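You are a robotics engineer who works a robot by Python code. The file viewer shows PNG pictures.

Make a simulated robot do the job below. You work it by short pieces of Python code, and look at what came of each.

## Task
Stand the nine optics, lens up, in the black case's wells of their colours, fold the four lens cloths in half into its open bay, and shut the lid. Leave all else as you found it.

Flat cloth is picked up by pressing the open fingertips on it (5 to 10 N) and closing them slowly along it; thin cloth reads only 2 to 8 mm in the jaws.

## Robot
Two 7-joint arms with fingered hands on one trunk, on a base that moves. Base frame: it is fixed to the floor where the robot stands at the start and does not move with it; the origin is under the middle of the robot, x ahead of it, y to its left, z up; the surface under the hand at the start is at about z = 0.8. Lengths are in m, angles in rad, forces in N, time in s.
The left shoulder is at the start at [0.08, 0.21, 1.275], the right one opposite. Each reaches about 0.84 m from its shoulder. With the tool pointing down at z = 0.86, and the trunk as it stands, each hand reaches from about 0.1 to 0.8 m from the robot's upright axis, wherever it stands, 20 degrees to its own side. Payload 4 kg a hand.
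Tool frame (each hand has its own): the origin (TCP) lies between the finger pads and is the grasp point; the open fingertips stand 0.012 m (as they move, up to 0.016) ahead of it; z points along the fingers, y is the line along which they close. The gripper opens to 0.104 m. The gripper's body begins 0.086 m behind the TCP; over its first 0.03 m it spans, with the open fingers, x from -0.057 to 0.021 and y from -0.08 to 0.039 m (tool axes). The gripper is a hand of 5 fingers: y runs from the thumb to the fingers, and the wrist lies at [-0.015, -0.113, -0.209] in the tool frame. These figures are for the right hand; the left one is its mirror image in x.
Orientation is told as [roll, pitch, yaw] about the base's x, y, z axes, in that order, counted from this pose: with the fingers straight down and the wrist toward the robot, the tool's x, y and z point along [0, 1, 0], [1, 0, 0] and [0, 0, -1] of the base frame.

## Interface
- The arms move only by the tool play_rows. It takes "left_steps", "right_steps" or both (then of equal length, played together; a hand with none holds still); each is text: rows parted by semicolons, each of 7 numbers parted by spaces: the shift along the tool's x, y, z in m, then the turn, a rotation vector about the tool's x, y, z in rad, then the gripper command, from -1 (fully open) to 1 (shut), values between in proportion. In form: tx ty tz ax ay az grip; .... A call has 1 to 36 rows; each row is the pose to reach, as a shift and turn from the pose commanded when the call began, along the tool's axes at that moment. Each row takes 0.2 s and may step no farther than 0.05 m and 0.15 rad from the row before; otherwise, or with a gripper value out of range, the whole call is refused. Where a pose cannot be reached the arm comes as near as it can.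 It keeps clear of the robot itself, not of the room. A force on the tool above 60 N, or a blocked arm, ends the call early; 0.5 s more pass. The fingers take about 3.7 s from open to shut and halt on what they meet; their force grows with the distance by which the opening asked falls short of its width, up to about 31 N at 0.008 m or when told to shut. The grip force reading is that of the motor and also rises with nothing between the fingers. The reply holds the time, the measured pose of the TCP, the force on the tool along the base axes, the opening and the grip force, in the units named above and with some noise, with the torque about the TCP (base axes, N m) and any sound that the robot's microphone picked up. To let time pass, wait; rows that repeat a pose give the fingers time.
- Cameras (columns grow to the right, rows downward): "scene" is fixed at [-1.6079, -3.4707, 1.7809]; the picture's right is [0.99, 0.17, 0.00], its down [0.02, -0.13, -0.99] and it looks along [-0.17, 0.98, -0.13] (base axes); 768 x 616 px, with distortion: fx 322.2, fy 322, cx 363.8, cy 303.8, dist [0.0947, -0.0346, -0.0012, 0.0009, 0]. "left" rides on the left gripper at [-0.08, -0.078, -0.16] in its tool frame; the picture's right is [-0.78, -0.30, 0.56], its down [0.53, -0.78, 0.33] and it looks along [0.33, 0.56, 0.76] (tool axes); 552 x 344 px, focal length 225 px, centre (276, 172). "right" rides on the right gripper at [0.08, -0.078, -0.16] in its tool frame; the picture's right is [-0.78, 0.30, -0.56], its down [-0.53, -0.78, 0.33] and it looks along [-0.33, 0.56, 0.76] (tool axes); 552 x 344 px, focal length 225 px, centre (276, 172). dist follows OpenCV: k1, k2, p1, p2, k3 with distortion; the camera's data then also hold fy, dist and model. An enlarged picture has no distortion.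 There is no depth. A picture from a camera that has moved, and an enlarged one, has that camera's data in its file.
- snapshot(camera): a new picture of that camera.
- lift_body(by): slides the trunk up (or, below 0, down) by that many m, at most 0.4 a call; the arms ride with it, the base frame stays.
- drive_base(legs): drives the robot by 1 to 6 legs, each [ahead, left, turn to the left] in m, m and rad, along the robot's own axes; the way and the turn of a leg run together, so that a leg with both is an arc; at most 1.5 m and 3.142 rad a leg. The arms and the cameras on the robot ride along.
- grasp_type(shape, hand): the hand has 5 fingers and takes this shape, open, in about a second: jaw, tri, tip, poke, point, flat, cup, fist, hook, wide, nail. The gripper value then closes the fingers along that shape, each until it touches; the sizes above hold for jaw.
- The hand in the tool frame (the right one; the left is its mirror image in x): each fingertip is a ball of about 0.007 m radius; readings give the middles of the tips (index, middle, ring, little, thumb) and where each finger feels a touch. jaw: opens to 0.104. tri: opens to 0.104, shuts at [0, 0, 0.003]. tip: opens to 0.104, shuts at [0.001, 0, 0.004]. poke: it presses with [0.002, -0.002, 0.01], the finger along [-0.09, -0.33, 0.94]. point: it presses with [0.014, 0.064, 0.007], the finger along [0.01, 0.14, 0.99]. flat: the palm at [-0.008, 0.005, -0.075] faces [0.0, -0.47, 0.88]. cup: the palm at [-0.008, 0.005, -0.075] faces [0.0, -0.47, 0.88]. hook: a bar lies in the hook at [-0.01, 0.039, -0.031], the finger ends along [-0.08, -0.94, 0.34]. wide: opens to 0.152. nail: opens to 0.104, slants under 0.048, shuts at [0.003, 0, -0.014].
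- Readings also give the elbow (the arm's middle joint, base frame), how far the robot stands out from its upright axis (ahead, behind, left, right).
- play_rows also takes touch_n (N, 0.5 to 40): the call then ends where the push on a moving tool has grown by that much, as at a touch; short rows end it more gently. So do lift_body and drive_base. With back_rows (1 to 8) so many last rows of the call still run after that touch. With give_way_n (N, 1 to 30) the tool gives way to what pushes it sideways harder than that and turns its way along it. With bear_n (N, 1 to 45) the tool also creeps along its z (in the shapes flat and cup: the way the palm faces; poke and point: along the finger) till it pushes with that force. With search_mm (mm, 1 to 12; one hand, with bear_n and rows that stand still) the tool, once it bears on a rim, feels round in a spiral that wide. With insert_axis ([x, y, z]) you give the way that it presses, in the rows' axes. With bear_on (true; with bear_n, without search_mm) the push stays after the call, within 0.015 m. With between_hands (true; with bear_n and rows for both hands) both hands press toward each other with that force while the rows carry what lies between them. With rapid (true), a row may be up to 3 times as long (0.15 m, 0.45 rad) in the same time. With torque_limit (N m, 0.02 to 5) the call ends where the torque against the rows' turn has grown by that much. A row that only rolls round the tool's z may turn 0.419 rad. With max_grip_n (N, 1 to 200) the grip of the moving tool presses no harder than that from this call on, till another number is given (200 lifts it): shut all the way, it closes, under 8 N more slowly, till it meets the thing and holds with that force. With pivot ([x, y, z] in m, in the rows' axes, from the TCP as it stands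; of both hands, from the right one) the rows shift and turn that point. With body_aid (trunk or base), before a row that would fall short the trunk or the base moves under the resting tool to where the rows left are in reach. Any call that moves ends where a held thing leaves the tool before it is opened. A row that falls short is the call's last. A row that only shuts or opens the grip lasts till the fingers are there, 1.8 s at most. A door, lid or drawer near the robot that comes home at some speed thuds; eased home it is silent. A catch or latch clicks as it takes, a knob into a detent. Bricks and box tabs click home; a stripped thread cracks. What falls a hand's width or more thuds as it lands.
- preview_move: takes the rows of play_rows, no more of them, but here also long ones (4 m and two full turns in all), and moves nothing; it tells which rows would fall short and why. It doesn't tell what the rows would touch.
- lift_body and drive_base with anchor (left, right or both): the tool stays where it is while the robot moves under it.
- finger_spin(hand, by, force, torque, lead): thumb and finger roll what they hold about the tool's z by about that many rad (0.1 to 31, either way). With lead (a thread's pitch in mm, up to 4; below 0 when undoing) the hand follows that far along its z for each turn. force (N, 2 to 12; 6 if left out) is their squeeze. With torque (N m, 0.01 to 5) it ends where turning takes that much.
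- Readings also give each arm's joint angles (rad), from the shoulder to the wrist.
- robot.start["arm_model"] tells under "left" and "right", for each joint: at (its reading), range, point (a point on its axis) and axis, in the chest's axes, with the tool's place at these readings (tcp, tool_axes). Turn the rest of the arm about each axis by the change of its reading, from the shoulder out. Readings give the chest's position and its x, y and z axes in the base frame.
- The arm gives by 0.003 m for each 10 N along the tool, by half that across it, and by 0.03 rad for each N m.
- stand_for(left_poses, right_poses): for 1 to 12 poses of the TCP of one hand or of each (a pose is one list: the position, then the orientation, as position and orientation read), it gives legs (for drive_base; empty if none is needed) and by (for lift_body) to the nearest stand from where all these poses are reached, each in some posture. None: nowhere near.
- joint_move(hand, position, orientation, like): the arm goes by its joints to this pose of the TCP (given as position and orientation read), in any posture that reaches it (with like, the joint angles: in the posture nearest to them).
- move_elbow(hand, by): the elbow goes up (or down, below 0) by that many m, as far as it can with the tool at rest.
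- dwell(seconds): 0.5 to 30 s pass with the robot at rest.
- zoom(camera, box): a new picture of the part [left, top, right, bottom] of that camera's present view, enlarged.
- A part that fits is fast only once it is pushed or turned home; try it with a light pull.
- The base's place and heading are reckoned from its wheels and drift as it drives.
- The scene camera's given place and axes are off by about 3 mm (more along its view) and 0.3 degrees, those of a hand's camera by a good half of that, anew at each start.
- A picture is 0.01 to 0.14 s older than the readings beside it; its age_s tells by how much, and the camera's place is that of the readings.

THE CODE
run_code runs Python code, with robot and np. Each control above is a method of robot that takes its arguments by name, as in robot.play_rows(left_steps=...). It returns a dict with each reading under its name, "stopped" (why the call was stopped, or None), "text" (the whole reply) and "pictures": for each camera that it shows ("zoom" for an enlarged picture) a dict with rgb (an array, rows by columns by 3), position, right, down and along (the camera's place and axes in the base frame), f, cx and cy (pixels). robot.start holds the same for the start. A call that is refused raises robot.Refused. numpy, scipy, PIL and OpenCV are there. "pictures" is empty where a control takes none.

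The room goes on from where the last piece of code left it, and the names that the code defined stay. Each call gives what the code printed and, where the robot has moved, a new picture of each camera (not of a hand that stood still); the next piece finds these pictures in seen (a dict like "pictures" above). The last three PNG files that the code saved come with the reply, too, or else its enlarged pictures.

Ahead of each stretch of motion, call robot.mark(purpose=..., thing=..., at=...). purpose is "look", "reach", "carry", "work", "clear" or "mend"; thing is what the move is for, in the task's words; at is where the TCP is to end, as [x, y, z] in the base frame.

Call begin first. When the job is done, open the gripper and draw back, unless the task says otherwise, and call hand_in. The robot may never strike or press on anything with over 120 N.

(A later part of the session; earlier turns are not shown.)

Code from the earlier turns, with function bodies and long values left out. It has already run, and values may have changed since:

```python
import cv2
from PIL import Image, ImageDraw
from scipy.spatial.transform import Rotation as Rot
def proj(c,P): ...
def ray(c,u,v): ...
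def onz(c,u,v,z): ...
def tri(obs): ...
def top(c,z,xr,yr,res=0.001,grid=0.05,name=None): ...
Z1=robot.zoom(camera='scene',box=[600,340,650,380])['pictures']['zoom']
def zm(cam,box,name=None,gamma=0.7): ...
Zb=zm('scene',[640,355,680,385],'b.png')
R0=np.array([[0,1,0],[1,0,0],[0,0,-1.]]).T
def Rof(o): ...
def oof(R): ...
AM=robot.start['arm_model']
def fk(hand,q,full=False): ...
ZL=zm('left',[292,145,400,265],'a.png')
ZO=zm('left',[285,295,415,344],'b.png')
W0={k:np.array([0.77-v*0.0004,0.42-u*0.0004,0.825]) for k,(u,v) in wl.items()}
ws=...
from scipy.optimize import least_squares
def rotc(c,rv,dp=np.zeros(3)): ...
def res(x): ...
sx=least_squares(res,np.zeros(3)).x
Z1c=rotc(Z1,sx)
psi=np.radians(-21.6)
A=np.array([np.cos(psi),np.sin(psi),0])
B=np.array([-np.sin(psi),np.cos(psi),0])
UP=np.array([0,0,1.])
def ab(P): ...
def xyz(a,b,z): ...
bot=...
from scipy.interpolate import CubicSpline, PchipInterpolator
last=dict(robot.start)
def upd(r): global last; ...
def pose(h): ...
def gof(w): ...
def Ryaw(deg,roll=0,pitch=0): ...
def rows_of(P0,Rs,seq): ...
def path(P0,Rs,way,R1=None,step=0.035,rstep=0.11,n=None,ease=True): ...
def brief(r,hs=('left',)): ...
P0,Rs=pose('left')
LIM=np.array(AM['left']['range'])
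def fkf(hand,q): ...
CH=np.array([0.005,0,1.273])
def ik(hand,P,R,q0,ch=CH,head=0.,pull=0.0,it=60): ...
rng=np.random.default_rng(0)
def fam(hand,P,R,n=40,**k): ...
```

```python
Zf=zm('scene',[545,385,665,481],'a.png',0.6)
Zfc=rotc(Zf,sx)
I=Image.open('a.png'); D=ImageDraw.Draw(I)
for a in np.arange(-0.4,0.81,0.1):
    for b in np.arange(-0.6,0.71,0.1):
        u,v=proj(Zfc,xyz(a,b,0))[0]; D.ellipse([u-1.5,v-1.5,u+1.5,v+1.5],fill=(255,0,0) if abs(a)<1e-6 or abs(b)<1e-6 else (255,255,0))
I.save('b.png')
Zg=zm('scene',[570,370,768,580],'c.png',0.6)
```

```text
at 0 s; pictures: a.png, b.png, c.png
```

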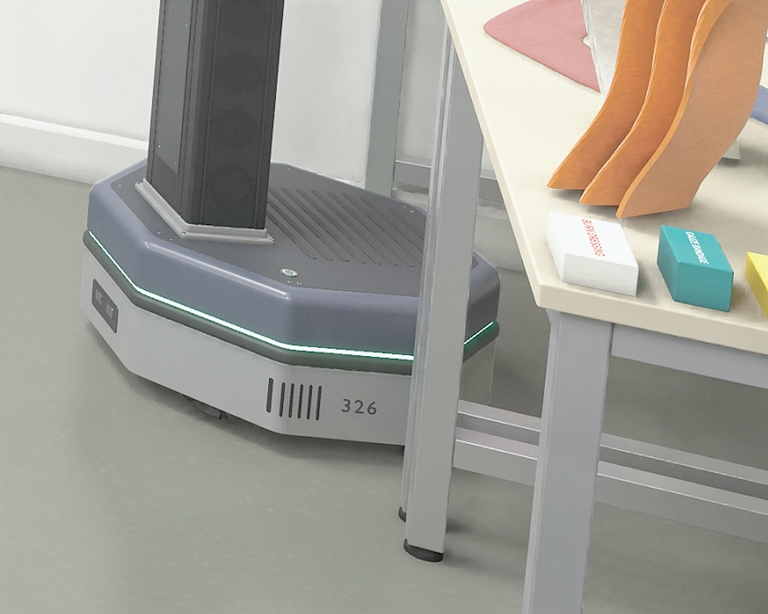

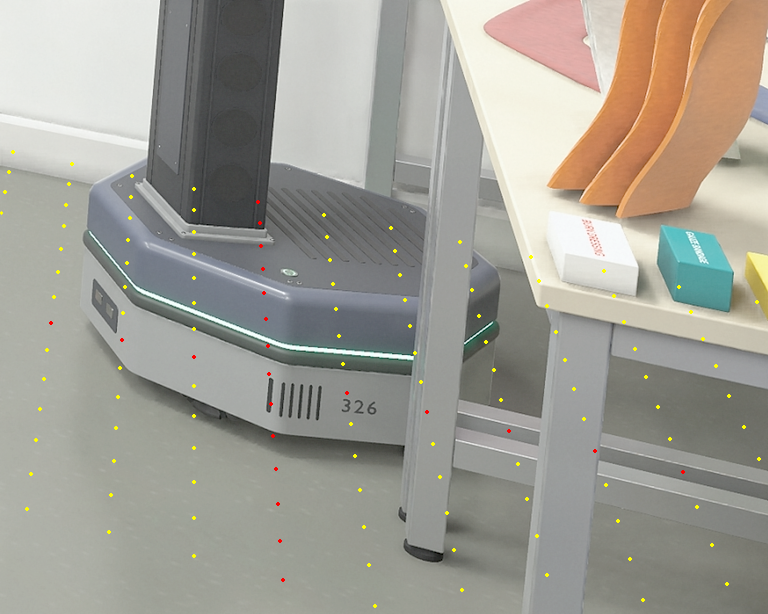

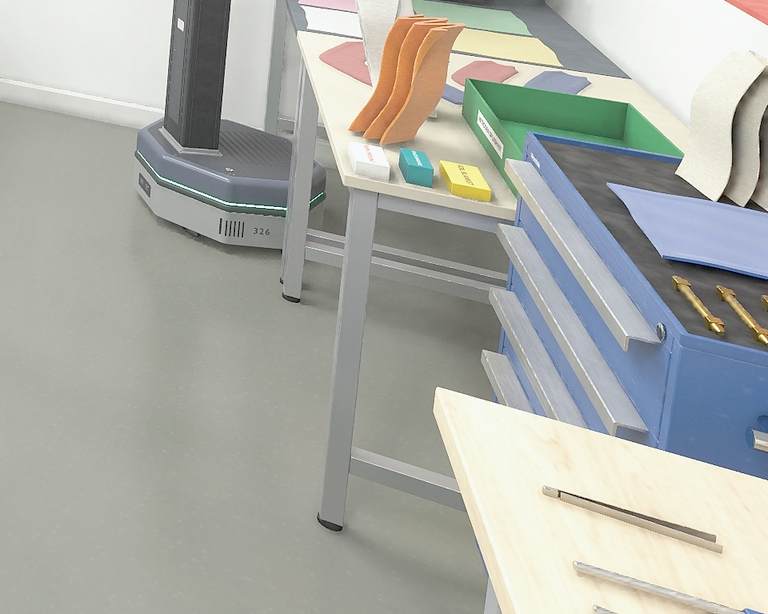

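```python
print(ab(onz(Zfc,412,517,0)),ab(onz(Zfc,424,553,0)))
for uv in[(128,372),(278,433),(400,447),(82,312)]: print(ab(onz(Zfc,*uv,0.04)))
# table-frame reach test: robot at (a0,b0), facing the table
def best(hand,P,R,ch,head=0,n=10):
    bb=None
    s=1 if hand=='left' else -1
    for q0 in ([0,0,0,1.5,0,-1.2,0],[0.8,0.5,-0.8,1.5,0.5,-1.2,0],[-0.8,0.5,0.8,1.5,-0.5,-1.2,0],[0.8,1.0,-1.5,1.5,1,-1,1],[0.3,0.8,0,1.0,1,-1,1],[0.3,0.8,0,1.0,-1,-1,-1]):
        q,e,pts=ik(hand,np.array(P,float),R,q0,ch=np.array(ch),head=head,pull=0.15,it=50)
        mg=np.min(np.minimum(q-LIM[:,0],LIM[:,1]-q))
        sc=mg if e<1e-3 else -e
        if bb is None or sc>bb[0]: bb=(sc,q,pts[3])
    return bb
cl={'green':(0.56,0.03),'pink':(0.275,0.04),'yellow':(0.55,-0.235),'white':(0.275,-0.23),'bayR':(0.49,0.215),'bayL':(0.49,0.345)}
for ch in([0.05,0.05,1.273],[0.05,0.05,1.17]):
  print('chest',ch)
  for k,(a,b) in cl.items():
    o=[]
    for hand,yaw in(('left',-90),('right',90)):
        for da in(-0.085,0.075):
            o.append(round(best(hand,[a+da,b,0.815],Ryaw(yaw),ch)[0],3))
    print(k,'Lnear,Lfar,Rnear,Rfar',o)
```

```text
[ 0.1578 -0.3382  0.    ] [ 0.1646 -0.4293  0.    ]
[-0.1894 -0.1917  0.04  ]
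[ 0.0009 -0.2693  0.04  ]
[ 0.1491 -0.2195  0.04  ]
[-0.2575 -0.0201  0.04  ]
chest [0.05, 0.05, 1.273]
green Lnear,Lfar,Rnear,Rfar [np.float64(1.035), np.float64(0.203), np.float64(1.003), np.float64(0.305)]
pink Lnear,Lfar,Rnear,Rfar [np.float64(0.534), np.float64(0.622), np.float64(0.508), np.float64(0.599)]
yellow Lnear,Lfar,Rnear,Rfar [np.float64(0.41), np.float64(-0.168), np.float64(0.645), np.float64(-0.024)]
white Lnear,Lfar,Rnear,Rfar [np.float64(1.16), np.float64(0.946), np.float64(0.377), np.float64(0.241)]
bayR Lnear,Lfar,Rnear,Rfar [np.float64(0.552), np.float64(0.774), np.float64(1.055), np.float64(0.369)]
bayL Lnear,Lfar,Rnear,Rfar [np.float64(0.389), np.float64(0.608), np.float64(0.67), np.float64(-0.098)]
chest [0.05, 0.05, 1.17]
green Lnear,Lfar,Rnear,Rfar [np.float64(0.932), np.float64(0.616), np.float64(0.892), np.float64(0.674)]
pink Lnear,Lfar,Rnear,Rfar [np.float64(0.225), np.float64(0.599), np.float64(0.19), np.float64(0.574)]
yellow Lnear,Lfar,Rnear,Rfar [np.float64(0.743), np.float64(-0.164), np.float64(0.571), np.float64(0.478)]
white Lnear,Lfar,Rnear,Rfar [np.float64(0.951), np.float64(1.083), np.float64(0.201), np.float64(0.216)]
bayR Lnear,Lfar,Rnear,Rfar [np.float64(0.587), np.float64(0.669), np.float64(1.062), np.float64(0.716)]
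bayL Lnear,Lfar,Rnear,Rfar [np.float64(0.375), np.float64(0.509), np.float64(0.943), np.float64(-0.052)]
at 0 s; pictures: none, as the robot has not moved
```

```python
op={'orange':(0.22,0.228),'teal':(0.168,0.305),'black':(0.165,0.53),'purple':(0.222,0.55),'blue':(0.247,0.398),'wred':(0.572,0.534),'wgreen':(0.572,0.404),'worange':(0.402,0.534)}
for ch in([0.045,0.05,1.273],):
  for yaw in(0,-20,20):
    print('chest',ch,'yaw',yaw)
    for k,(a,b) in op.items():
        for z in(0.83,0.92):
            q,e,pts=ik('left',np.array([a,b,z]),Ryaw(yaw),[0,0,0,1.8,0,-1.2,0],ch=np.array(ch),pull=0.15)
            print(k,z,round(e,3),np.round(q,2),np.round(pts[3],2))
```

```text
chest [0.045, 0.05, 1.273] yaw 0
orange 0.83 0.018 [-0.05 -1.13 -0.08  2.21 -0.28 -0.41  0.27] [-0.16  0.27  1.16]
orange 0.92 0.073 [-0.66 -1.13 -0.17  2.53 -0.76 -0.85  1.07] [-0.1   0.43  1.16]
teal 0.83 0.038 [ 0.43 -1.13  0.39  2.15  1.17 -0.69 -1.32] [-0.13  0.14  1.16]
teal 0.92 0.0 [ 1.01 -1.04  0.59  2.43 -1.99  1.39  1.67] [-0.01  0.03  1.14]
black 0.83 0.0 [-0.14 -0.62  1.4   1.66  1.23 -1.35 -1.32] [-0.06  0.26  1.03]
black 0.92 0.0 [-0.23 -0.75  1.56  1.86  1.35 -1.49 -1.1 ] [-0.08  0.29  1.05]
purple 0.83 0.0 [ 0.82  0.16  0.9   1.62  0.52 -1.79 -1.61] [0.16 0.28 0.98]
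purple 0.92 0.013 [ 1.23  0.24  0.45  1.81  0.6  -1.99 -1.39] [0.15 0.31 0.98]
blue 0.83 0.0 [ 0.36 -0.65  0.62  2.04  0.92 -1.13 -1.06] [-0.06  0.18  1.04]
blue 0.92 0.0 [ 0.24 -0.64  0.86  2.29  0.97 -1.38 -0.86] [-0.06  0.2   1.04]
wred 0.83 0.0 [ 0.53  0.58  0.32  1.03  0.32 -1.16 -0.91] [0.25 0.33 1.01]
wred 0.92 0.0 [ 0.55  0.65  0.26  1.23  0.29 -1.4  -0.78] [0.27 0.34 1.02]
wgreen 0.83 0.0 [ 0.28  0.33  0.22  1.37  0.25 -1.13 -0.55] [0.2  0.28 0.98]
wgreen 0.92 0.0 [ 0.31  0.43  0.18  1.55  0.22 -1.4  -0.47] [0.22 0.29 0.99]
worange 0.83 0.0 [ 0.6   0.23  0.54  1.52  0.47 -1.44 -1.15] [0.17 0.28 0.98]
worange 0.92 0.0 [ 0.74  0.33  0.37  1.71  0.46 -1.69 -0.99] [0.18 0.31 0.98]
chest [0.045, 0.05, 1.273] yaw -20
orange 0.83 0.0 [-0.03 -1.12  0.1   2.2   0.59 -0.54 -0.76] [-0.16  0.27  1.16]
orange 0.92 0.03 [ 0.59 -1.13  0.14  2.52  0.77 -1.06 -1.27] [-0.11  0.1   1.16]
teal 0.83 0.0 [ 0.71 -0.9   0.51  2.11  1.08 -1.32 -1.69] [-0.06  0.09  1.1 ]
teal 0.92 0.0 [ 0.74 -0.92  0.7   2.39  1.18 -1.58 -1.53] [-0.05  0.08  1.1 ]
black 0.83 0.0 [-0.37 -0.72  1.48  1.54  1.37 -1.46 -1.56] [-0.07  0.31  1.05]
black 0.92 0.105 [ 1.82  0.31 -0.07  1.74  0.76 -1.99 -1.68] [0.11 0.33 0.98]
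purple 0.83 0.0 [ 1.07  0.27  0.63  1.48  0.45 -1.96 -1.89] [0.16 0.31 0.98]
purple 0.92 0.052 [ 1.63  0.34 -0.07  1.67  0.75 -1.99 -1.55] [0.12 0.34 0.98]
blue 0.83 0.0 [ 0.09 -0.61  0.85  1.95  1.06 -1.32 -1.3 ] [-0.06  0.23  1.03]
blue 0.92 0.0 [-0.12 -0.69  1.12  2.18  1.19 -1.48 -1.05] [-0.08  0.26  1.05]
wred 0.83 0.0 [ 0.64  0.71  0.25  0.83  0.45 -1.3  -1.28] [0.27 0.36 1.03]
wred 0.92 0.0 [ 0.68  0.76  0.14  1.05  0.48 -1.52 -1.1 ] [0.27 0.38 1.04]
wgreen 0.83 0.0 [ 0.4   0.42  0.18  1.24  0.45 -1.27 -0.97] [0.22 0.3  0.99]
wgreen 0.92 0.0 [ 0.45  0.51  0.09  1.43  0.44 -1.51 -0.82] [0.24 0.31 1.  ]
worange 0.83 0.0 [ 0.78  0.35  0.39  1.36  0.51 -1.63 -1.46] [0.19 0.31 0.99]
worange 0.92 0.0 [ 0.97  0.43  0.13  1.55  0.61 -1.83 -1.24] [0.18 0.35 0.99]
chest [0.045, 0.05, 1.273] yaw 20
orange 0.83 0.0 [-0.41 -1.04 -0.27  2.18 -0.94 -0.92  1.35] [-0.12  0.37  1.14]
orange 0.92 0.0 [-0.81 -1.01 -0.34  2.49 -0.92 -1.39  1.44] [-0.06  0.46  1.13]
teal 0.83 0.134 [ 0.2  -1.13  0.16  2.22  0.27 -0.2  -0.07] [-0.15  0.2   1.16]
teal 0.92 0.0 [ 1.43 -1.12  0.47  2.47 -2.07  1.33  1.63] [ 0.09 -0.02  1.16]
black 0.83 0.0 [ 0.14 -0.55  1.22  1.78  1.06 -1.22 -1.05] [-0.04  0.22  1.02]
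black 0.92 0.0 [-0.02 -0.65  1.46  1.99  1.15 -1.4  -0.83] [-0.06  0.24  1.04]
purple 0.83 0.0 [-0.04 -0.35  1.35  1.75  0.87 -1.27 -0.97] [0.01 0.24 0.99]
purple 0.92 0.0 [ 0.79  0.15  0.89  1.95  0.53 -1.84 -1.14] [0.16 0.27 0.97]
blue 0.83 0.0 [ 0.47 -0.75  0.43  2.11  0.67 -0.87 -0.66] [-0.07  0.15  1.07]
blue 0.92 0.0 [ 0.52 -0.69  0.57  2.39  0.7  -1.22 -0.59] [-0.05  0.15  1.05]
wred 0.83 0.0 [ 0.42  0.5   0.35  1.15  0.1  -1.04 -0.46] [0.24 0.31 1.  ]
wred 0.92 0.0 [ 0.43  0.59  0.32  1.34  0.06 -1.3  -0.4 ] [0.26 0.32 1.01]
wgreen 0.83 0.0 [ 0.19  0.28  0.2   1.42 -0.03 -1.06 -0.04] [0.19 0.27 0.98]
wgreen 0.92 0.0 [ 0.19  0.39  0.2   1.61 -0.05 -1.35 -0.05] [0.22 0.27 0.99]
worange 0.83 0.0 [ 0.46  0.11  0.57  1.63  0.36 -1.23 -0.72] [0.14 0.26 0.97]
worange 0.92 0.0 [ 0.55  0.23  0.49  1.83  0.29 -1.53 -0.65] [0.17 0.28 0.98]
at 0 s; pictures: none, as the robot has not moved
```

```python
robot.mark(purpose="reach",thing="amber filter (optic)",at=[0.288,0.131,0.83])
r=upd(robot.drive_base(legs=[[-0.028,0.066,float(psi-0.003)]]))
print(r['text'])
```

```text
t: 1.8
left_position: [0.5491, 0.1002, 1.145]
left_orientation: [-0.004, 0.004, -0.382]
left_ft_force: [0.7, 0.0, 0.0]
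left_torque: [-0.18, -0.22, 0.13]
left_finger_gap: 0.1037
left_grasp_force: 0.1
left_shape: jaw
left_fingertips: [[-0.0059, 0.0584, 0.0024], [0.0113, 0.0592, 0.0039], [0.0275, 0.0602, -0.0005], [0.0429, 0.0569, -0.0198], [0.0002, -0.0587, 0.002]]
left_joint angles: [-0.508, 1.148, 0.829, 1.854, -0.658, -1.93, -0.712]
left_elbow: [0.294, 0.015, 1.139]
right_position: [0.3747, -0.2357, 1.1127]
right_orientation: [0.0, 0.003, -0.381]
right_ft_force: [-0.3, -1.1, -0.1]
right_torque: [0.07, 0.04, -0.02]
right_finger_gap: 0.1037
right_grasp_force: 0.0
right_shape: jaw
right_fingertips: [[0.0058, 0.0577, 0.0025], [-0.0103, 0.0592, 0.004], [-0.0275, 0.0586, 0.0], [-0.0435, 0.0571, -0.0182], [0.0, -0.0588, 0.0019]]
right_joint angles: [-0.843, 0.932, 0.766, 2.009, -0.691, -1.895, -0.414]
right_elbow: [0.183, -0.041, 1.085]
trunk travel left (down, up): [-0.65, 0.19]
robot x, y, heading: [-0.0147, 0.0645, -0.379]
stands out: [0.59, 0.27, 0.31, 0.3]
chest position: [-0.0118, 0.0658, 1.2749]
chest axes: [[0.9283, -0.3718, -0.0032], [0.3718, 0.9283, 0.0002], [0.0029, -0.0014, 1.0]]
at 2 s; pictures: scene, right, left
```

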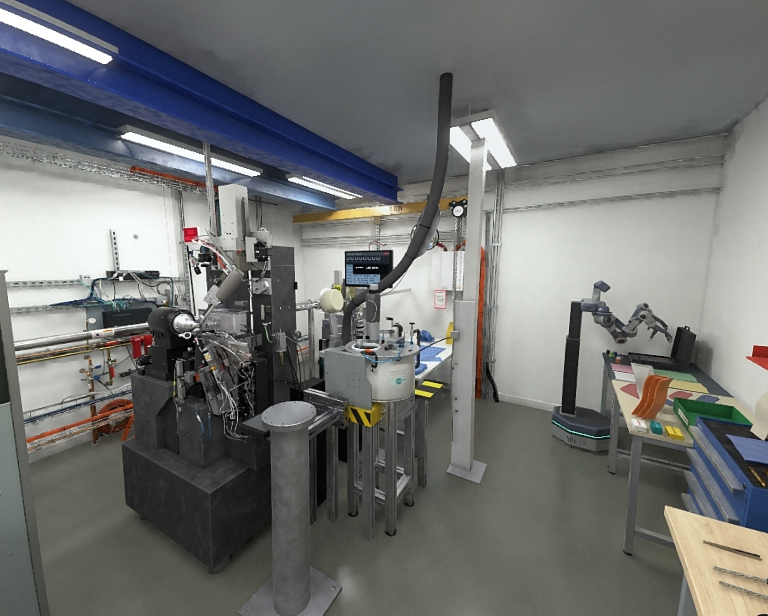

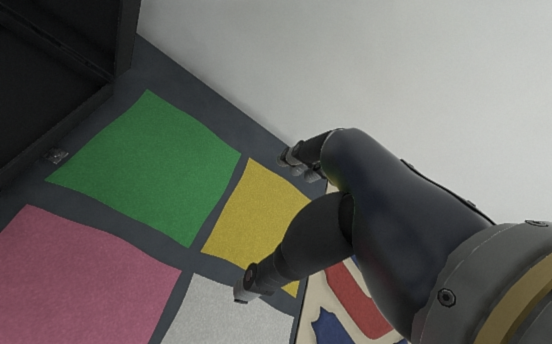

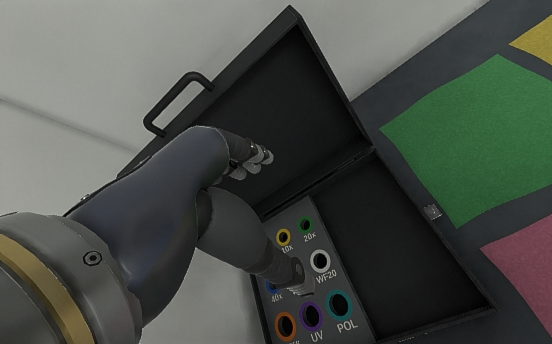

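```python
S2=dict(seen)
def top(c,z,ar,br,res=0.001,grid=0.05,name=None,gamma=0.7):
    xs=ar[1]-res*(np.arange(int(round((ar[1]-ar[0])/res)))+0.5); ys=br[1]-res*(np.arange(int(round((br[1]-br[0])/res)))+0.5)
    Y,X=np.meshgrid(ys,xs); P=X[...,None]*A+Y[...,None]*B+z*UP
    uv,zz=proj(c,P); uv[zz<0.01]=-1e3
    im=cv2.remap(np.ascontiguousarray(c['rgb']),(uv[...,0]-0.5).astype('f4'),(uv[...,1]-0.5).astype('f4'),cv2.INTER_CUBIC)
    im=(255*(im/255.)**gamma).astype('u1')
    I=Image.fromarray(im); D=ImageDraw.Draw(I,'RGBA')
    if grid:
        for x in np.arange(np.ceil(ar[0]/grid)*grid,ar[1],grid):
            r=(ar[1]-x)/res; D.line([0,r,I.width,r],fill=(0,255,255,60)); D.text((2,r),'%.2f'%x,fill=(255,255,0,255))
        for y in np.arange(np.ceil(br[0]/grid)*grid,br[1],grid):
            r=(br[1]-y)/res; D.line([r,0,r,I.height],fill=(0,255,255,60)); D.text((r+2,2),'%.2f'%y,fill=(255,255,0,255))
    if name: I.save(name)
    return I
ZH=zm('left',[120,0,400,175],'a.png',0.5)
ZW2=zm('left',[255,205,375,344])
top(ZW2,0.825,(0.35,0.65),(0.3,0.6),res=0.0004,name='b.png')
top(S2['right'],0.801,(0.1,0.8),(-0.45,0.3),name='c.png')
def Rt(deg,roll=0,pitch=0): return Ryaw(deg+np.degrees(psi),roll,pitch)
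def chest(): return np.array(last['chest position']),last['robot x, y, heading'][2]
ch,hd=chest()
for z in(0.95,0.83):
    q,e,pts=ik('left',xyz(0.22,0.228,z),Rt(0),[0,-0.5,0,2,0,-1.2,0],ch=ch,head=hd,pull=0.15); print(q,e,ab(pts[3]))
for yaw in (0,10,20):
  for k,(a,b) in op.items():
    q,e,pts=ik('left',xyz(a,b,0.87),Rt(yaw),[0,-0.5,0,2,0,-1.2,0],ch=ch,head=hd,pull=0.15); print(yaw,k,np.round(q,2),round(e,3),ab(pts[3]))
```

```text
[-0.0927 -0.7569 -0.133   2.5456 -0.2039 -1.1682  0.1801] 0.0052095432064618915 [-0.1768  0.2899  1.0703]
[-0.0489 -0.8116 -0.0926  2.1657 -0.1855 -0.721   0.1919] 2.8075309488386492e-05 [-0.1886  0.28    1.0827]
0 orange [-0.08 -0.83 -0.1   2.3  -0.19 -0.85  0.2 ] 0.0 [-0.1907  0.2873  1.0859]
0 teal [ 0.37 -0.99  0.25  2.32  0.65 -0.83 -0.77] 0.0 [-0.2001  0.1675  1.1266]
0 black [-0.35 -0.61  1.42  1.8   1.14 -1.31 -1.01] 0.0 [-0.1267  0.3079  1.0298]
0 purple [-0.67 -0.6   1.58  1.71  1.08 -1.25 -0.87] 0.0 [-0.1017  0.3565  1.027 ]
0 blue [ 0.01 -0.49  0.7   2.11  0.69 -1.18 -0.65] 0.0 [-0.1128  0.2519  1.0178]
0 wred [ 0.41  0.84  0.48  0.77  0.12 -1.1  -0.85] 0.0 [0.2409 0.3422 1.0631]
0 wgreen [ 0.18  0.6   0.29  1.13  0.13 -1.13 -0.49] 0.0 [0.1949 0.2884 1.0174]
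0 worange [ 0.36  0.43  0.69  1.45  0.28 -1.45 -1.03] 0.0 [0.1519 0.2941 0.9969]
10 orange [-0.09 -0.81 -0.2   2.29 -0.45 -0.92  0.53] 0.0 [-0.1871  0.2915  1.082 ]
10 teal [ 0.28 -1.06  0.16  2.33  0.37 -0.66 -0.36] 0.0 [-0.2176  0.1885  1.1448]
10 black [-0.22 -0.55  1.34  1.87  1.02 -1.27 -0.86] 0.0 [-0.1184  0.2832  1.0215]
10 purple [-0.58 -0.52  1.52  1.78  0.94 -1.22 -0.71] 0.0 [-0.0939  0.3314  1.0151]
10 blue [ 0.12 -0.51  0.55  2.15  0.53 -1.11 -0.45] 0.0 [-0.1177  0.2367  1.0222]
10 wred [ 0.36  0.8   0.47  0.85  0.03 -1.05 -0.63] 0.0 [0.2344 0.3294 1.0532]
10 wgreen [ 0.16  0.57  0.26  1.17  0.01 -1.1  -0.24] 0.0 [0.188  0.2837 1.0131]
10 worange [ 0.3   0.38  0.69  1.51  0.23 -1.36 -0.83] 0.0 [0.1388 0.2831 0.9912]
20 orange [-0.07 -0.77 -0.3   2.27 -0.65 -1.03  0.79] 0.0 [-0.1797  0.2893  1.0734]
20 teal [ 0.25 -1.08  0.06  2.34 -0.01 -0.62  0.1 ] 0.0 [-0.2239  0.199   1.1517]
20 black [-0.08 -0.5   1.22  1.93  0.88 -1.22 -0.71] 0.0 [-0.1082  0.26    1.0148]
20 purple [ 0.13  0.05  1.22  1.84  0.49 -1.49 -0.96] 0.0 [0.0535 0.2489 0.9754]
20 blue [ 0.2  -0.53  0.41  2.18  0.34 -1.05 -0.22] 0.0 [-0.1209  0.2252  1.0259]
20 wred [ 0.33  0.76  0.44  0.91 -0.08 -1.01 -0.38] 0.0 [0.2289 0.3201 1.0462]
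20 wgreen [ 0.13  0.56  0.22  1.18 -0.13 -1.09  0.01] 0.0 [0.1846 0.2805 1.0111]
20 worange [ 0.27  0.33  0.65  1.56  0.15 -1.28 -0.6 ] 0.0 [0.1248 0.276  0.9865]
at 2 s; pictures: a.png, b.png, c.png
```

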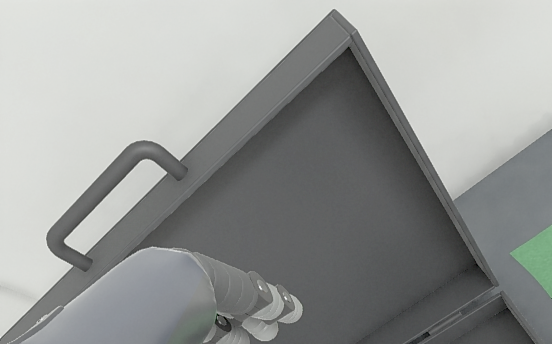

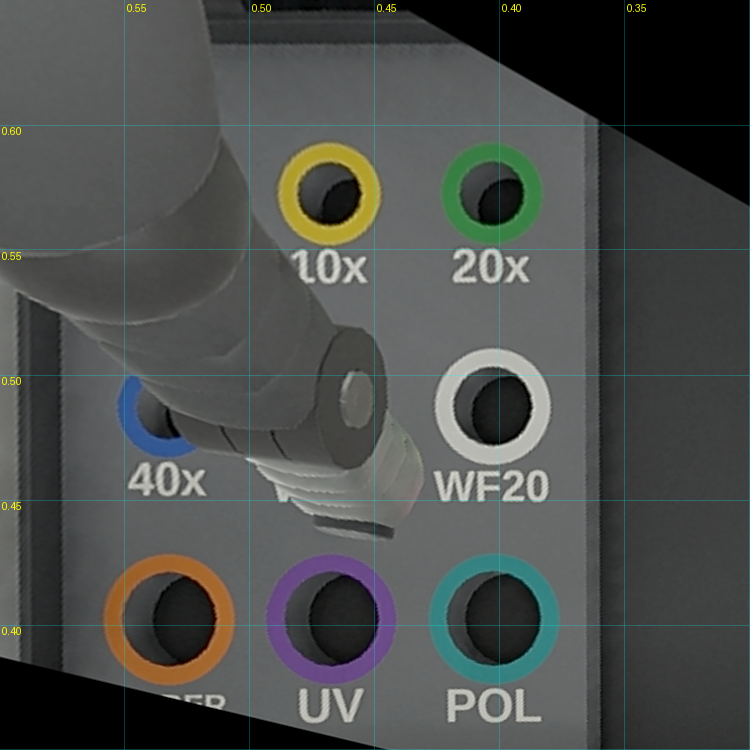

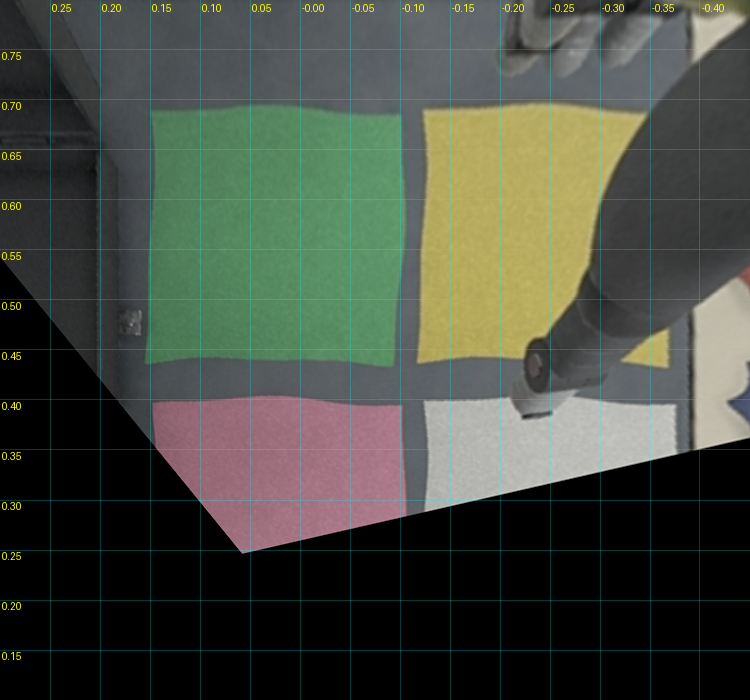

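```python
P0,Rs=pose('left')
for yaw in(0,15):
    seq=[(P,R,gof(0.055)) for P,R in path(P0,Rs,[xyz(0.24,0.24,0.93),xyz(0.22,0.228,0.83)],Rt(yaw))]
    r=robot.preview_move(left_steps=rows_of(P0,Rs,seq)); print(yaw,len(seq),r['text'])
q0=np.array(last['left_joint angles'])
q1,e,pts=ik('left',xyz(0.22,0.228,0.91),Rt(10),[-0.3,-0.7,0,2.3,-0.3,-1.1,0.5],ch=ch,head=hd); print(q1,e)
Rh=Rot.from_euler('z',hd).as_matrix()
for u in np.linspace(0,1,11):
    p,R,pts,_=fkf('left',q0+(q1-q0)*u); print(ab(Rh@p+ch),np.round(R[:,2],2),ab(Rh@pts[3]+ch))
```

```text
0 14 left hand would fall short: row 8, 9, 10, 11, 12, 13, 14 (row 8: the arm would meet the robot's body; short by 0.035 m and 0.0 rad; another posture of the arm reaches the last pose; with body_aid the robot looks for a place from which the rows are in reach)
left fingertips at the last pose, as now bent (base frame): [[0.339, 0.105, 0.827], [0.347, 0.121, 0.826], [0.354, 0.136, 0.83], [0.356, 0.151, 0.849], [0.233, 0.154, 0.828]]
15 14 left hand would fall short: row 6, 7, 8, 9, 10, 11, 12, 13, 14 (row 6: the arm would meet the robot's body; short by 0.006 m and 0.0 rad; another posture of the arm reaches the last pose; with body_aid the robot looks for a place from which the rows are in reach)
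left fingertips at the last pose, as now bent (base frame): [[0.345, 0.119, 0.827], [0.348, 0.136, 0.826], [0.351, 0.153, 0.83], [0.349, 0.168, 0.849], [0.229, 0.139, 0.828]]
[-0.2779 -0.7703 -0.1481  2.4212 -0.4613 -1.1141  0.6214] 0.00013112947946279058
[0.4707 0.296  1.1483] [ 0. -0. -1.] [0.2689 0.1226 1.1404]
[0.4642 0.3203 1.1196] [ 0.    0.12 -0.99] [0.2451 0.1439 1.0906]
[0.4552 0.3379 1.0943] [ 0.01  0.23 -0.97] [0.2124 0.1681 1.048 ]
[0.4439 0.3476 1.0704] [ 0.02  0.31 -0.95] [0.172  0.1939 1.0141]
[0.4297 0.3492 1.0458] [ 0.05  0.37 -0.93] [0.1256 0.2202 0.9902]
[0.4111 0.3429 1.0196] [ 0.08  0.4  -0.91] [0.0749 0.2457 0.9772]
[0.3867 0.3296 0.9919] [ 0.1   0.39 -0.91] [0.0219 0.2693 0.9753]
[0.355  0.3103 0.9642] [ 0.11  0.35 -0.93] [-0.0312  0.2902  0.9846]
[0.3158 0.2861 0.9392] [ 0.1   0.26 -0.96] [-0.0825  0.3076  1.0047]
[0.27   0.2583 0.9201] [ 0.06  0.14 -0.99] [-0.1298  0.3213  1.0346]
[0.22   0.228  0.9101] [ 0. -0. -1.] [-0.1713  0.3308  1.0733]
at 2 s; pictures: scene
```

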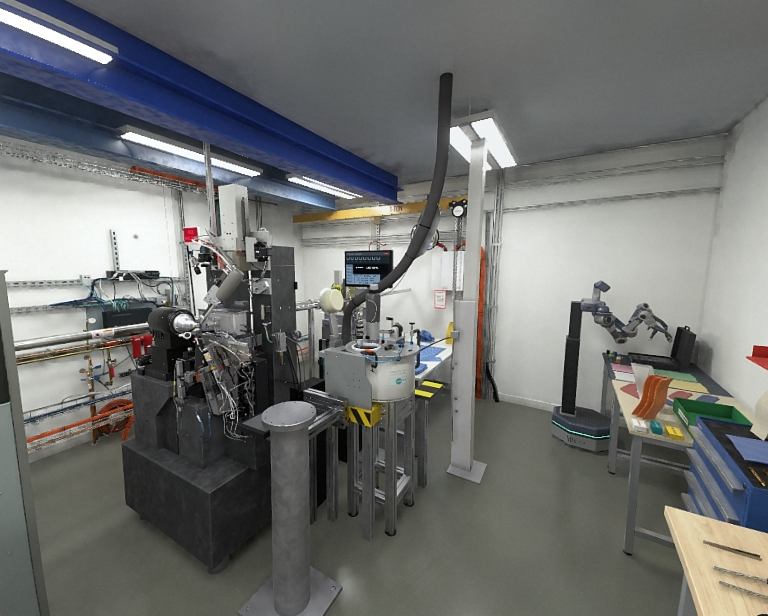

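```python
robot.mark(purpose="reach",thing="amber filter (optic)",at=[0.288,0.131,0.83])
r=upd(robot.grasp_type(shape='tri',hand='left')); print(r['left_fingertips'])
r=upd(robot.joint_move(hand='left',position=list(xyz(0.22,0.228,0.91)),orientation=list(oof(Rt(10))),like=list(q1)))
brief(r); print(r['chest position'])
```

```text
[[-0.0073, 0.0577, 0.0033], [0.0091, 0.0589, 0.0044], [0.0253, -0.0067, -0.0511], [0.0358, -0.009, -0.0546], [0.0002, -0.0587, 0.002]]
t 7.5 stopped: None
left [0.2885 0.1309 0.91  ] [-0.002  0.    -0.201] F [1.7, -0.4, 1.7] gap 0.1022 gf 0.1 q [-0.309, -0.768, -0.141, 2.424, -0.475, -1.126, 0.651] elb [-0.033, 0.377, 1.073]
[-0.0137, 0.0677, 1.2749]
at 7 s; pictures: scene, left
```

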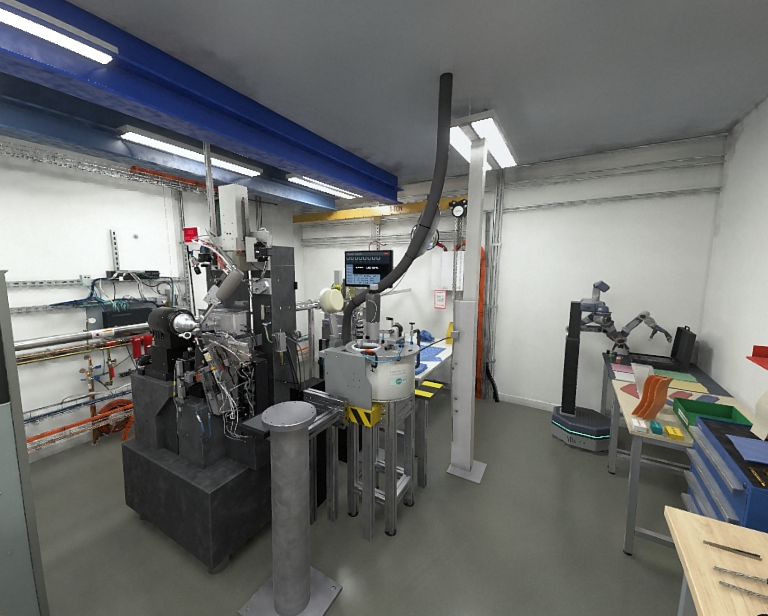

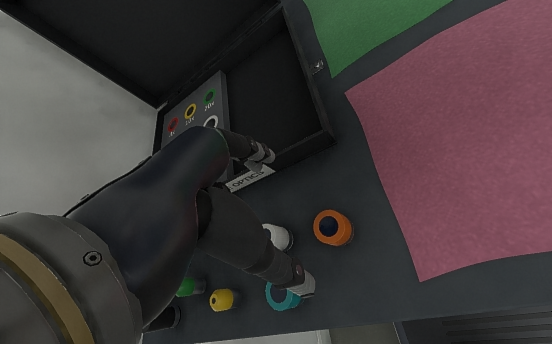

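```python
S3=dict(seen)
def zat(cam,P,half=0.04,name=None,gamma=0.7):
    c=robot.snapshot(camera=cam)['pictures'][cam]
    (u,v),z=proj(c,P); hh=max(half*c['f']/z,29); hw=hh*552/344
    H,W=c['rgb'].shape[:2]; hh=min(hh,H/2); hw=min(hw,W/2)
    u=np.clip(u,hw,W-hw); v=np.clip(v,hh,H-hh)
    return zm(cam,[float(u-hw),float(v-hh),float(u+hw),float(v+hh)],name,gamma)
def samp(c,P):
    uv,_=proj(c,P); im=cv2.GaussianBlur(np.ascontiguousarray(c['rgb']).astype('f4'),(0,0),0.8)
    im=255*(im/255)**0.7
    return cv2.remap(im,(uv[...,0]-0.5).astype('f4'),(uv[...,1]-0.5).astype('f4'),cv2.INTER_LINEAR,borderMode=cv2.BORDER_REPLICATE)
def circ(c,C,r,win=0.003,fixr=False,arc=None,its=3,thr=0.0003):
    "fit a level circle at height C[2] to the edges in the picture"
    C=np.array(C,float); th=np.radians(np.arange(0,360,3.)) if arc is None else np.radians(np.arange(arc[0],arc[1],2.))
    U=np.stack([np.cos(th),np.sin(th),0*th],-1); r0=r
    for it in range(its):
        rr=r+np.linspace(-win,win,61); P=C+U[:,None,:]*rr[None,:,None]
        g=np.linalg.norm(np.gradient(samp(c,P),axis=1),axis=2); g[:,:2]=0; g[:,-2:]=0
        i=g.argmax(1); w=g.max(1)
        num=np.array([(g[k,max(j-3,0):j+4]**2*rr[max(j-3,0):j+4]).sum()/((g[k,max(j-3,0):j+4]**2).sum()+1e-9) for k,j in enumerate(i)])
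        E=(C+U*num[:,None])[:,:2]; ok=w>0.25*np.median(w)
        f=lambda x:(np.linalg.norm(E[ok]-x[:2],axis=1)-(r0 if fixr else x[2]))
        bestx=None
        for t in range(60):
            j=rng.choice(np.flatnonzero(ok),3,replace=False); p=E[j]
            try: s=np.linalg.solve(np.c_[2*p,np.ones(3)],(p**2).sum(1))
            except Exception: continue
            x=np.r_[s[:2],np.sqrt(max(s[2]+s[:2]@s[:2],1e-9))]
            if abs(x[2]-r0)>0.0025: continue
            n=(np.abs(f(x))<thr).sum()
            if bestx is None or n>bestx[0]: bestx=(n,x)
        x=np.r_[C[:2],r] if bestx is None else bestx[1]
        x=least_squares(f,x,loss='cauchy',f_scale=thr/2).x
        C[:2]=x[:2]; r=r0 if fixr else x[2]; inl=(np.abs(f(x))<thr).sum()/len(th); win=max(win*0.6,0.001)
    return C,r,inl
def draw(c,circles,name,scale=2,gamma=0.7,pts=()):
    I=Image.fromarray((255*(c['rgb']/255.)**gamma).astype('u1')); I=I.resize((I.width*scale,I.height*scale),Image.BICUBIC); D=ImageDraw.Draw(I)
    th=np.linspace(0,2*np.pi,60)
    for C,r,col in circles:
        uv,_=proj(c,np.array(C)+r*np.stack([np.cos(th),np.sin(th),0*th],-1))
        for u,v in uv*scale: D.ellipse([u-1,v-1,u+1,v+1],fill=col)
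    for P in pts:
        u,v=proj(c,P)[0]*scale; D.line([u-5,v,u+5,v],fill='red'); D.line([u,v-5,u,v+5],fill='red')
    if name: I.save(name)
    return I
Zo=zat('left',[0.288,0.131,0.82],0.035)
P=onz(S3['left'],328.5,226,0.832); print(P,ab(P))
draw(Zo,[],'a.png')
ZA=zm('left',[130,205,350,342]); draw(ZA,[],'b.png')
ZW3=zm('left',[150,65,270,140]); draw(ZW3,[(W0[k],0.02,'cyan') for k in('red','yellow','green')],'c.png')
```

```text
[0.2822 0.1206 0.832 ] [0.218 0.216 0.832]
at 7 s; pictures: a.png, b.png, c.png
```

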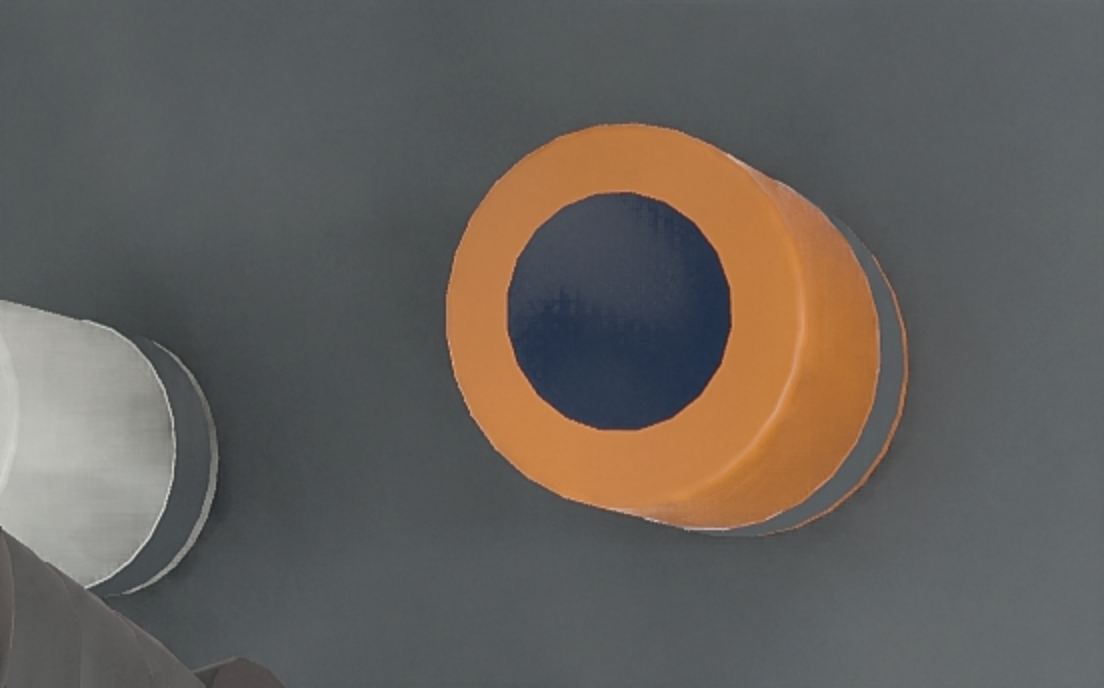

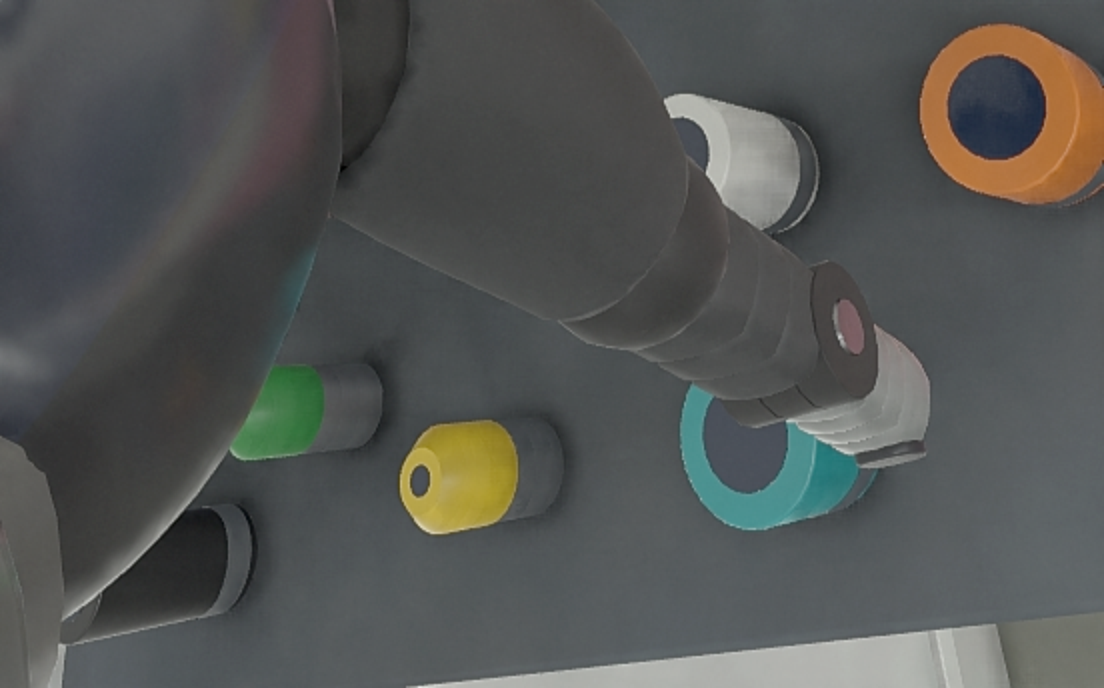

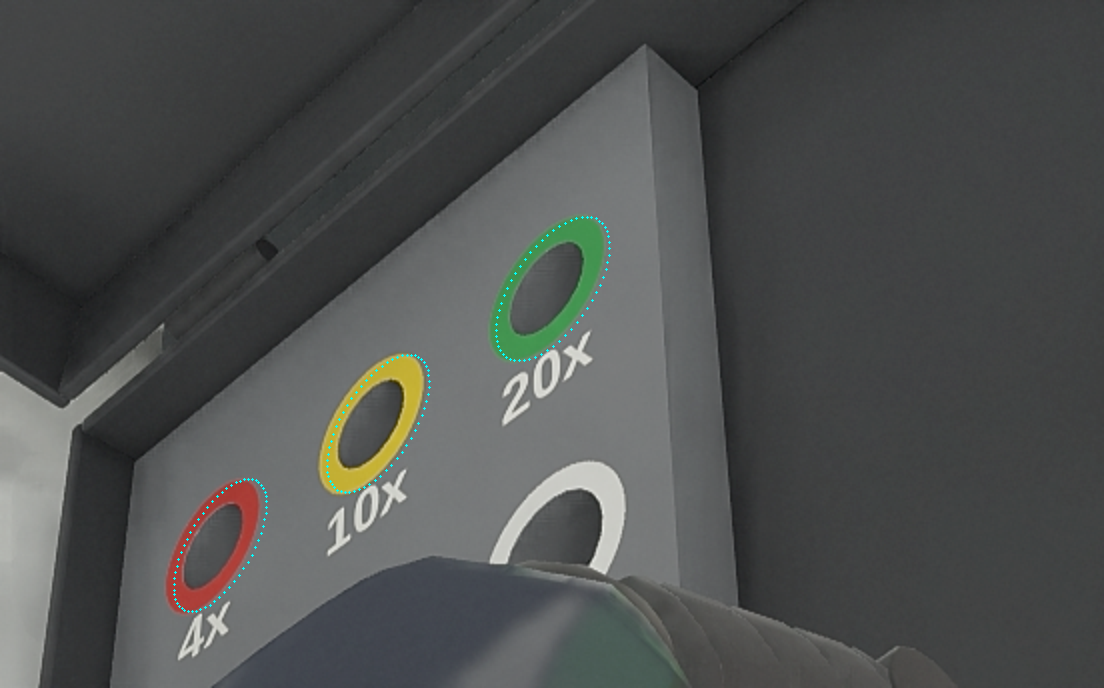

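```python
def viewang(c,P): d=c['position']-P; return np.degrees(np.arctan2(d[1],d[0]))
P=onz(Zo,310,155.5,0.832)
L,rl,il=circ(Zo,P,0.011); va=viewang(Zo,P)
T,rt,it=circ(Zo,P,0.0175,arc=(va+100,va+260))
Bm,rb,ib=circ(Zo,[P[0],P[1],0.8],0.018,win=0.002,arc=(va-70,va+70))
print(L,rl,il,T,rt,it,Bm,rb,ib)
for z in (0.797,0.8,0.803):
    E=np.array([onz(Zo,u/2,v/2,z) for u,v in[(876,258),(897,305),(908,368),(903,410),(886,454),(856,491),(815,519),(765,535)]])
    x=least_squares(lambda x:np.linalg.norm(E[:,:2]-x[:2],axis=1)-x[2],[*P[:2],0.018]).x; print(z,x)
for z in(0.828,0.83,0.832,0.834): print(onz(Zo,310,155.5,z))
print(tri([(Z1c,292,297),(Zo,310,155.5)]))
obsW=[]
for k in('red','yellow','green'):
    C,r_,i_=circ(ZW3,W0[k]+[0.002,0.001,0],0.02,win=0.004); print(k,C,r_,i_)
    C1,r1,i1=circ(ZL,W0[k],0.02)
    print(tri([(ZW3,*proj(ZW3,C)[0]),(ZL,*proj(ZL,C1)[0])]),C1,r1)
```

```text
[0.2821 0.1208 0.832 ] 0.011238139257529747 1.0 [0.2818 0.1207 0.832 ] 0.018107926655543113 1.0 [0.282  0.1207 0.8   ] 0.018165221208500535 0.8714285714285714
0.797 [0.2829 0.1213 0.0183]
0.8 [0.2819 0.1207 0.0181]
0.803 [0.281  0.1201 0.0179]
[0.2832 0.1215 0.828 ]
[0.2825 0.1211 0.83  ]
[0.2818 0.1206 0.832 ]
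[0.2811 0.1202 0.834 ]
(array([0.2802, 0.1195, 0.8367]), [0.00013920737034489226, 0.00013920737034509118])
red [0.732  0.2889 0.825 ] 0.02014532813551227 0.6083333333333333
(array([0.7273, 0.2864, 0.8273]), [0.0005986700959037551, 0.0005986700959038381]) [0.7289 0.2864 0.825 ] 0.01984550751559955
yellow [0.7074 0.2275 0.825 ] 0.02059013285124493 0.6333333333333333
(array([0.7037, 0.226 , 0.8269]), [0.0003800791767979153, 0.0003800791767980059]) [0.7049 0.2258 0.825 ] 0.020370712765876407
green [0.6832 0.1666 0.825 ] 0.02008328607856219 0.6416666666666667
(array([0.6799, 0.1656, 0.8268]), [0.0003142001823657001, 0.00031420018236582117]) [0.6808 0.1653 0.825 ] 0.019895335210123165
at 7 s; pictures: none, as the robot has not moved
```

```python
G={'left':-1.0,'right':-1.0}
def play(h,seq,**k):
    P0,Rs=pose(h); r=upd(robot.play_rows(**{h+'_steps':rows_of(P0,Rs,seq)},**k)); G[h]=seq[-1][2]; return r
RG=Rt(10); OFF=np.array([0.001,0.0007,0])
C=np.array([0.2813,0.1202,0.828]); Tg=C-RG@OFF
robot.mark(purpose="reach",thing="amber filter (optic)",at=list(Tg))
P0,Rs=pose('left')
seq=[(P,R,gof(0.054)) for P,R in path(P0,Rs,[Tg+[0,0,0.04],Tg],RG,step=0.014)]
print(robot.preview_move(left_steps=rows_of(P0,Rs,seq))['text'])
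r=play('left',seq); brief(r); print(r['left_fingertips'])
Zo2=zat('left',C,0.04); draw(Zo2,[([0.2813,0.1202,0.8335],0.0112,'cyan'),([0.2813,0.1202,0.8024],0.018,'cyan')],'a.png')
```

```text
every row is in reach
left fingertips at the last pose, as now bent (base frame): [[0.336, 0.1, 0.825], [0.34, 0.116, 0.824], [0.278, 0.146, 0.883], [0.28, 0.156, 0.889], [0.222, 0.132, 0.826]]
t 9.5 stopped: None
left [0.2799 0.1197 0.8277] [ 0.     0.    -0.201] F [-0.1, 0.5, 1.4] gap 0.053 gf 0.0 q [-0.276, -0.768, -0.18, 2.145, -0.588, -0.885, 0.813] elb [-0.037, 0.371, 1.073]
[[-0.0088, 0.0342, 0.0039], [0.0096, 0.034, 0.0038], [0.0249, -0.0074, -0.0547], [0.0354, -0.0084, -0.0622], [-0.0003, -0.0351, 0.0026]]
at 9 s; pictures: scene, left, a.png
```

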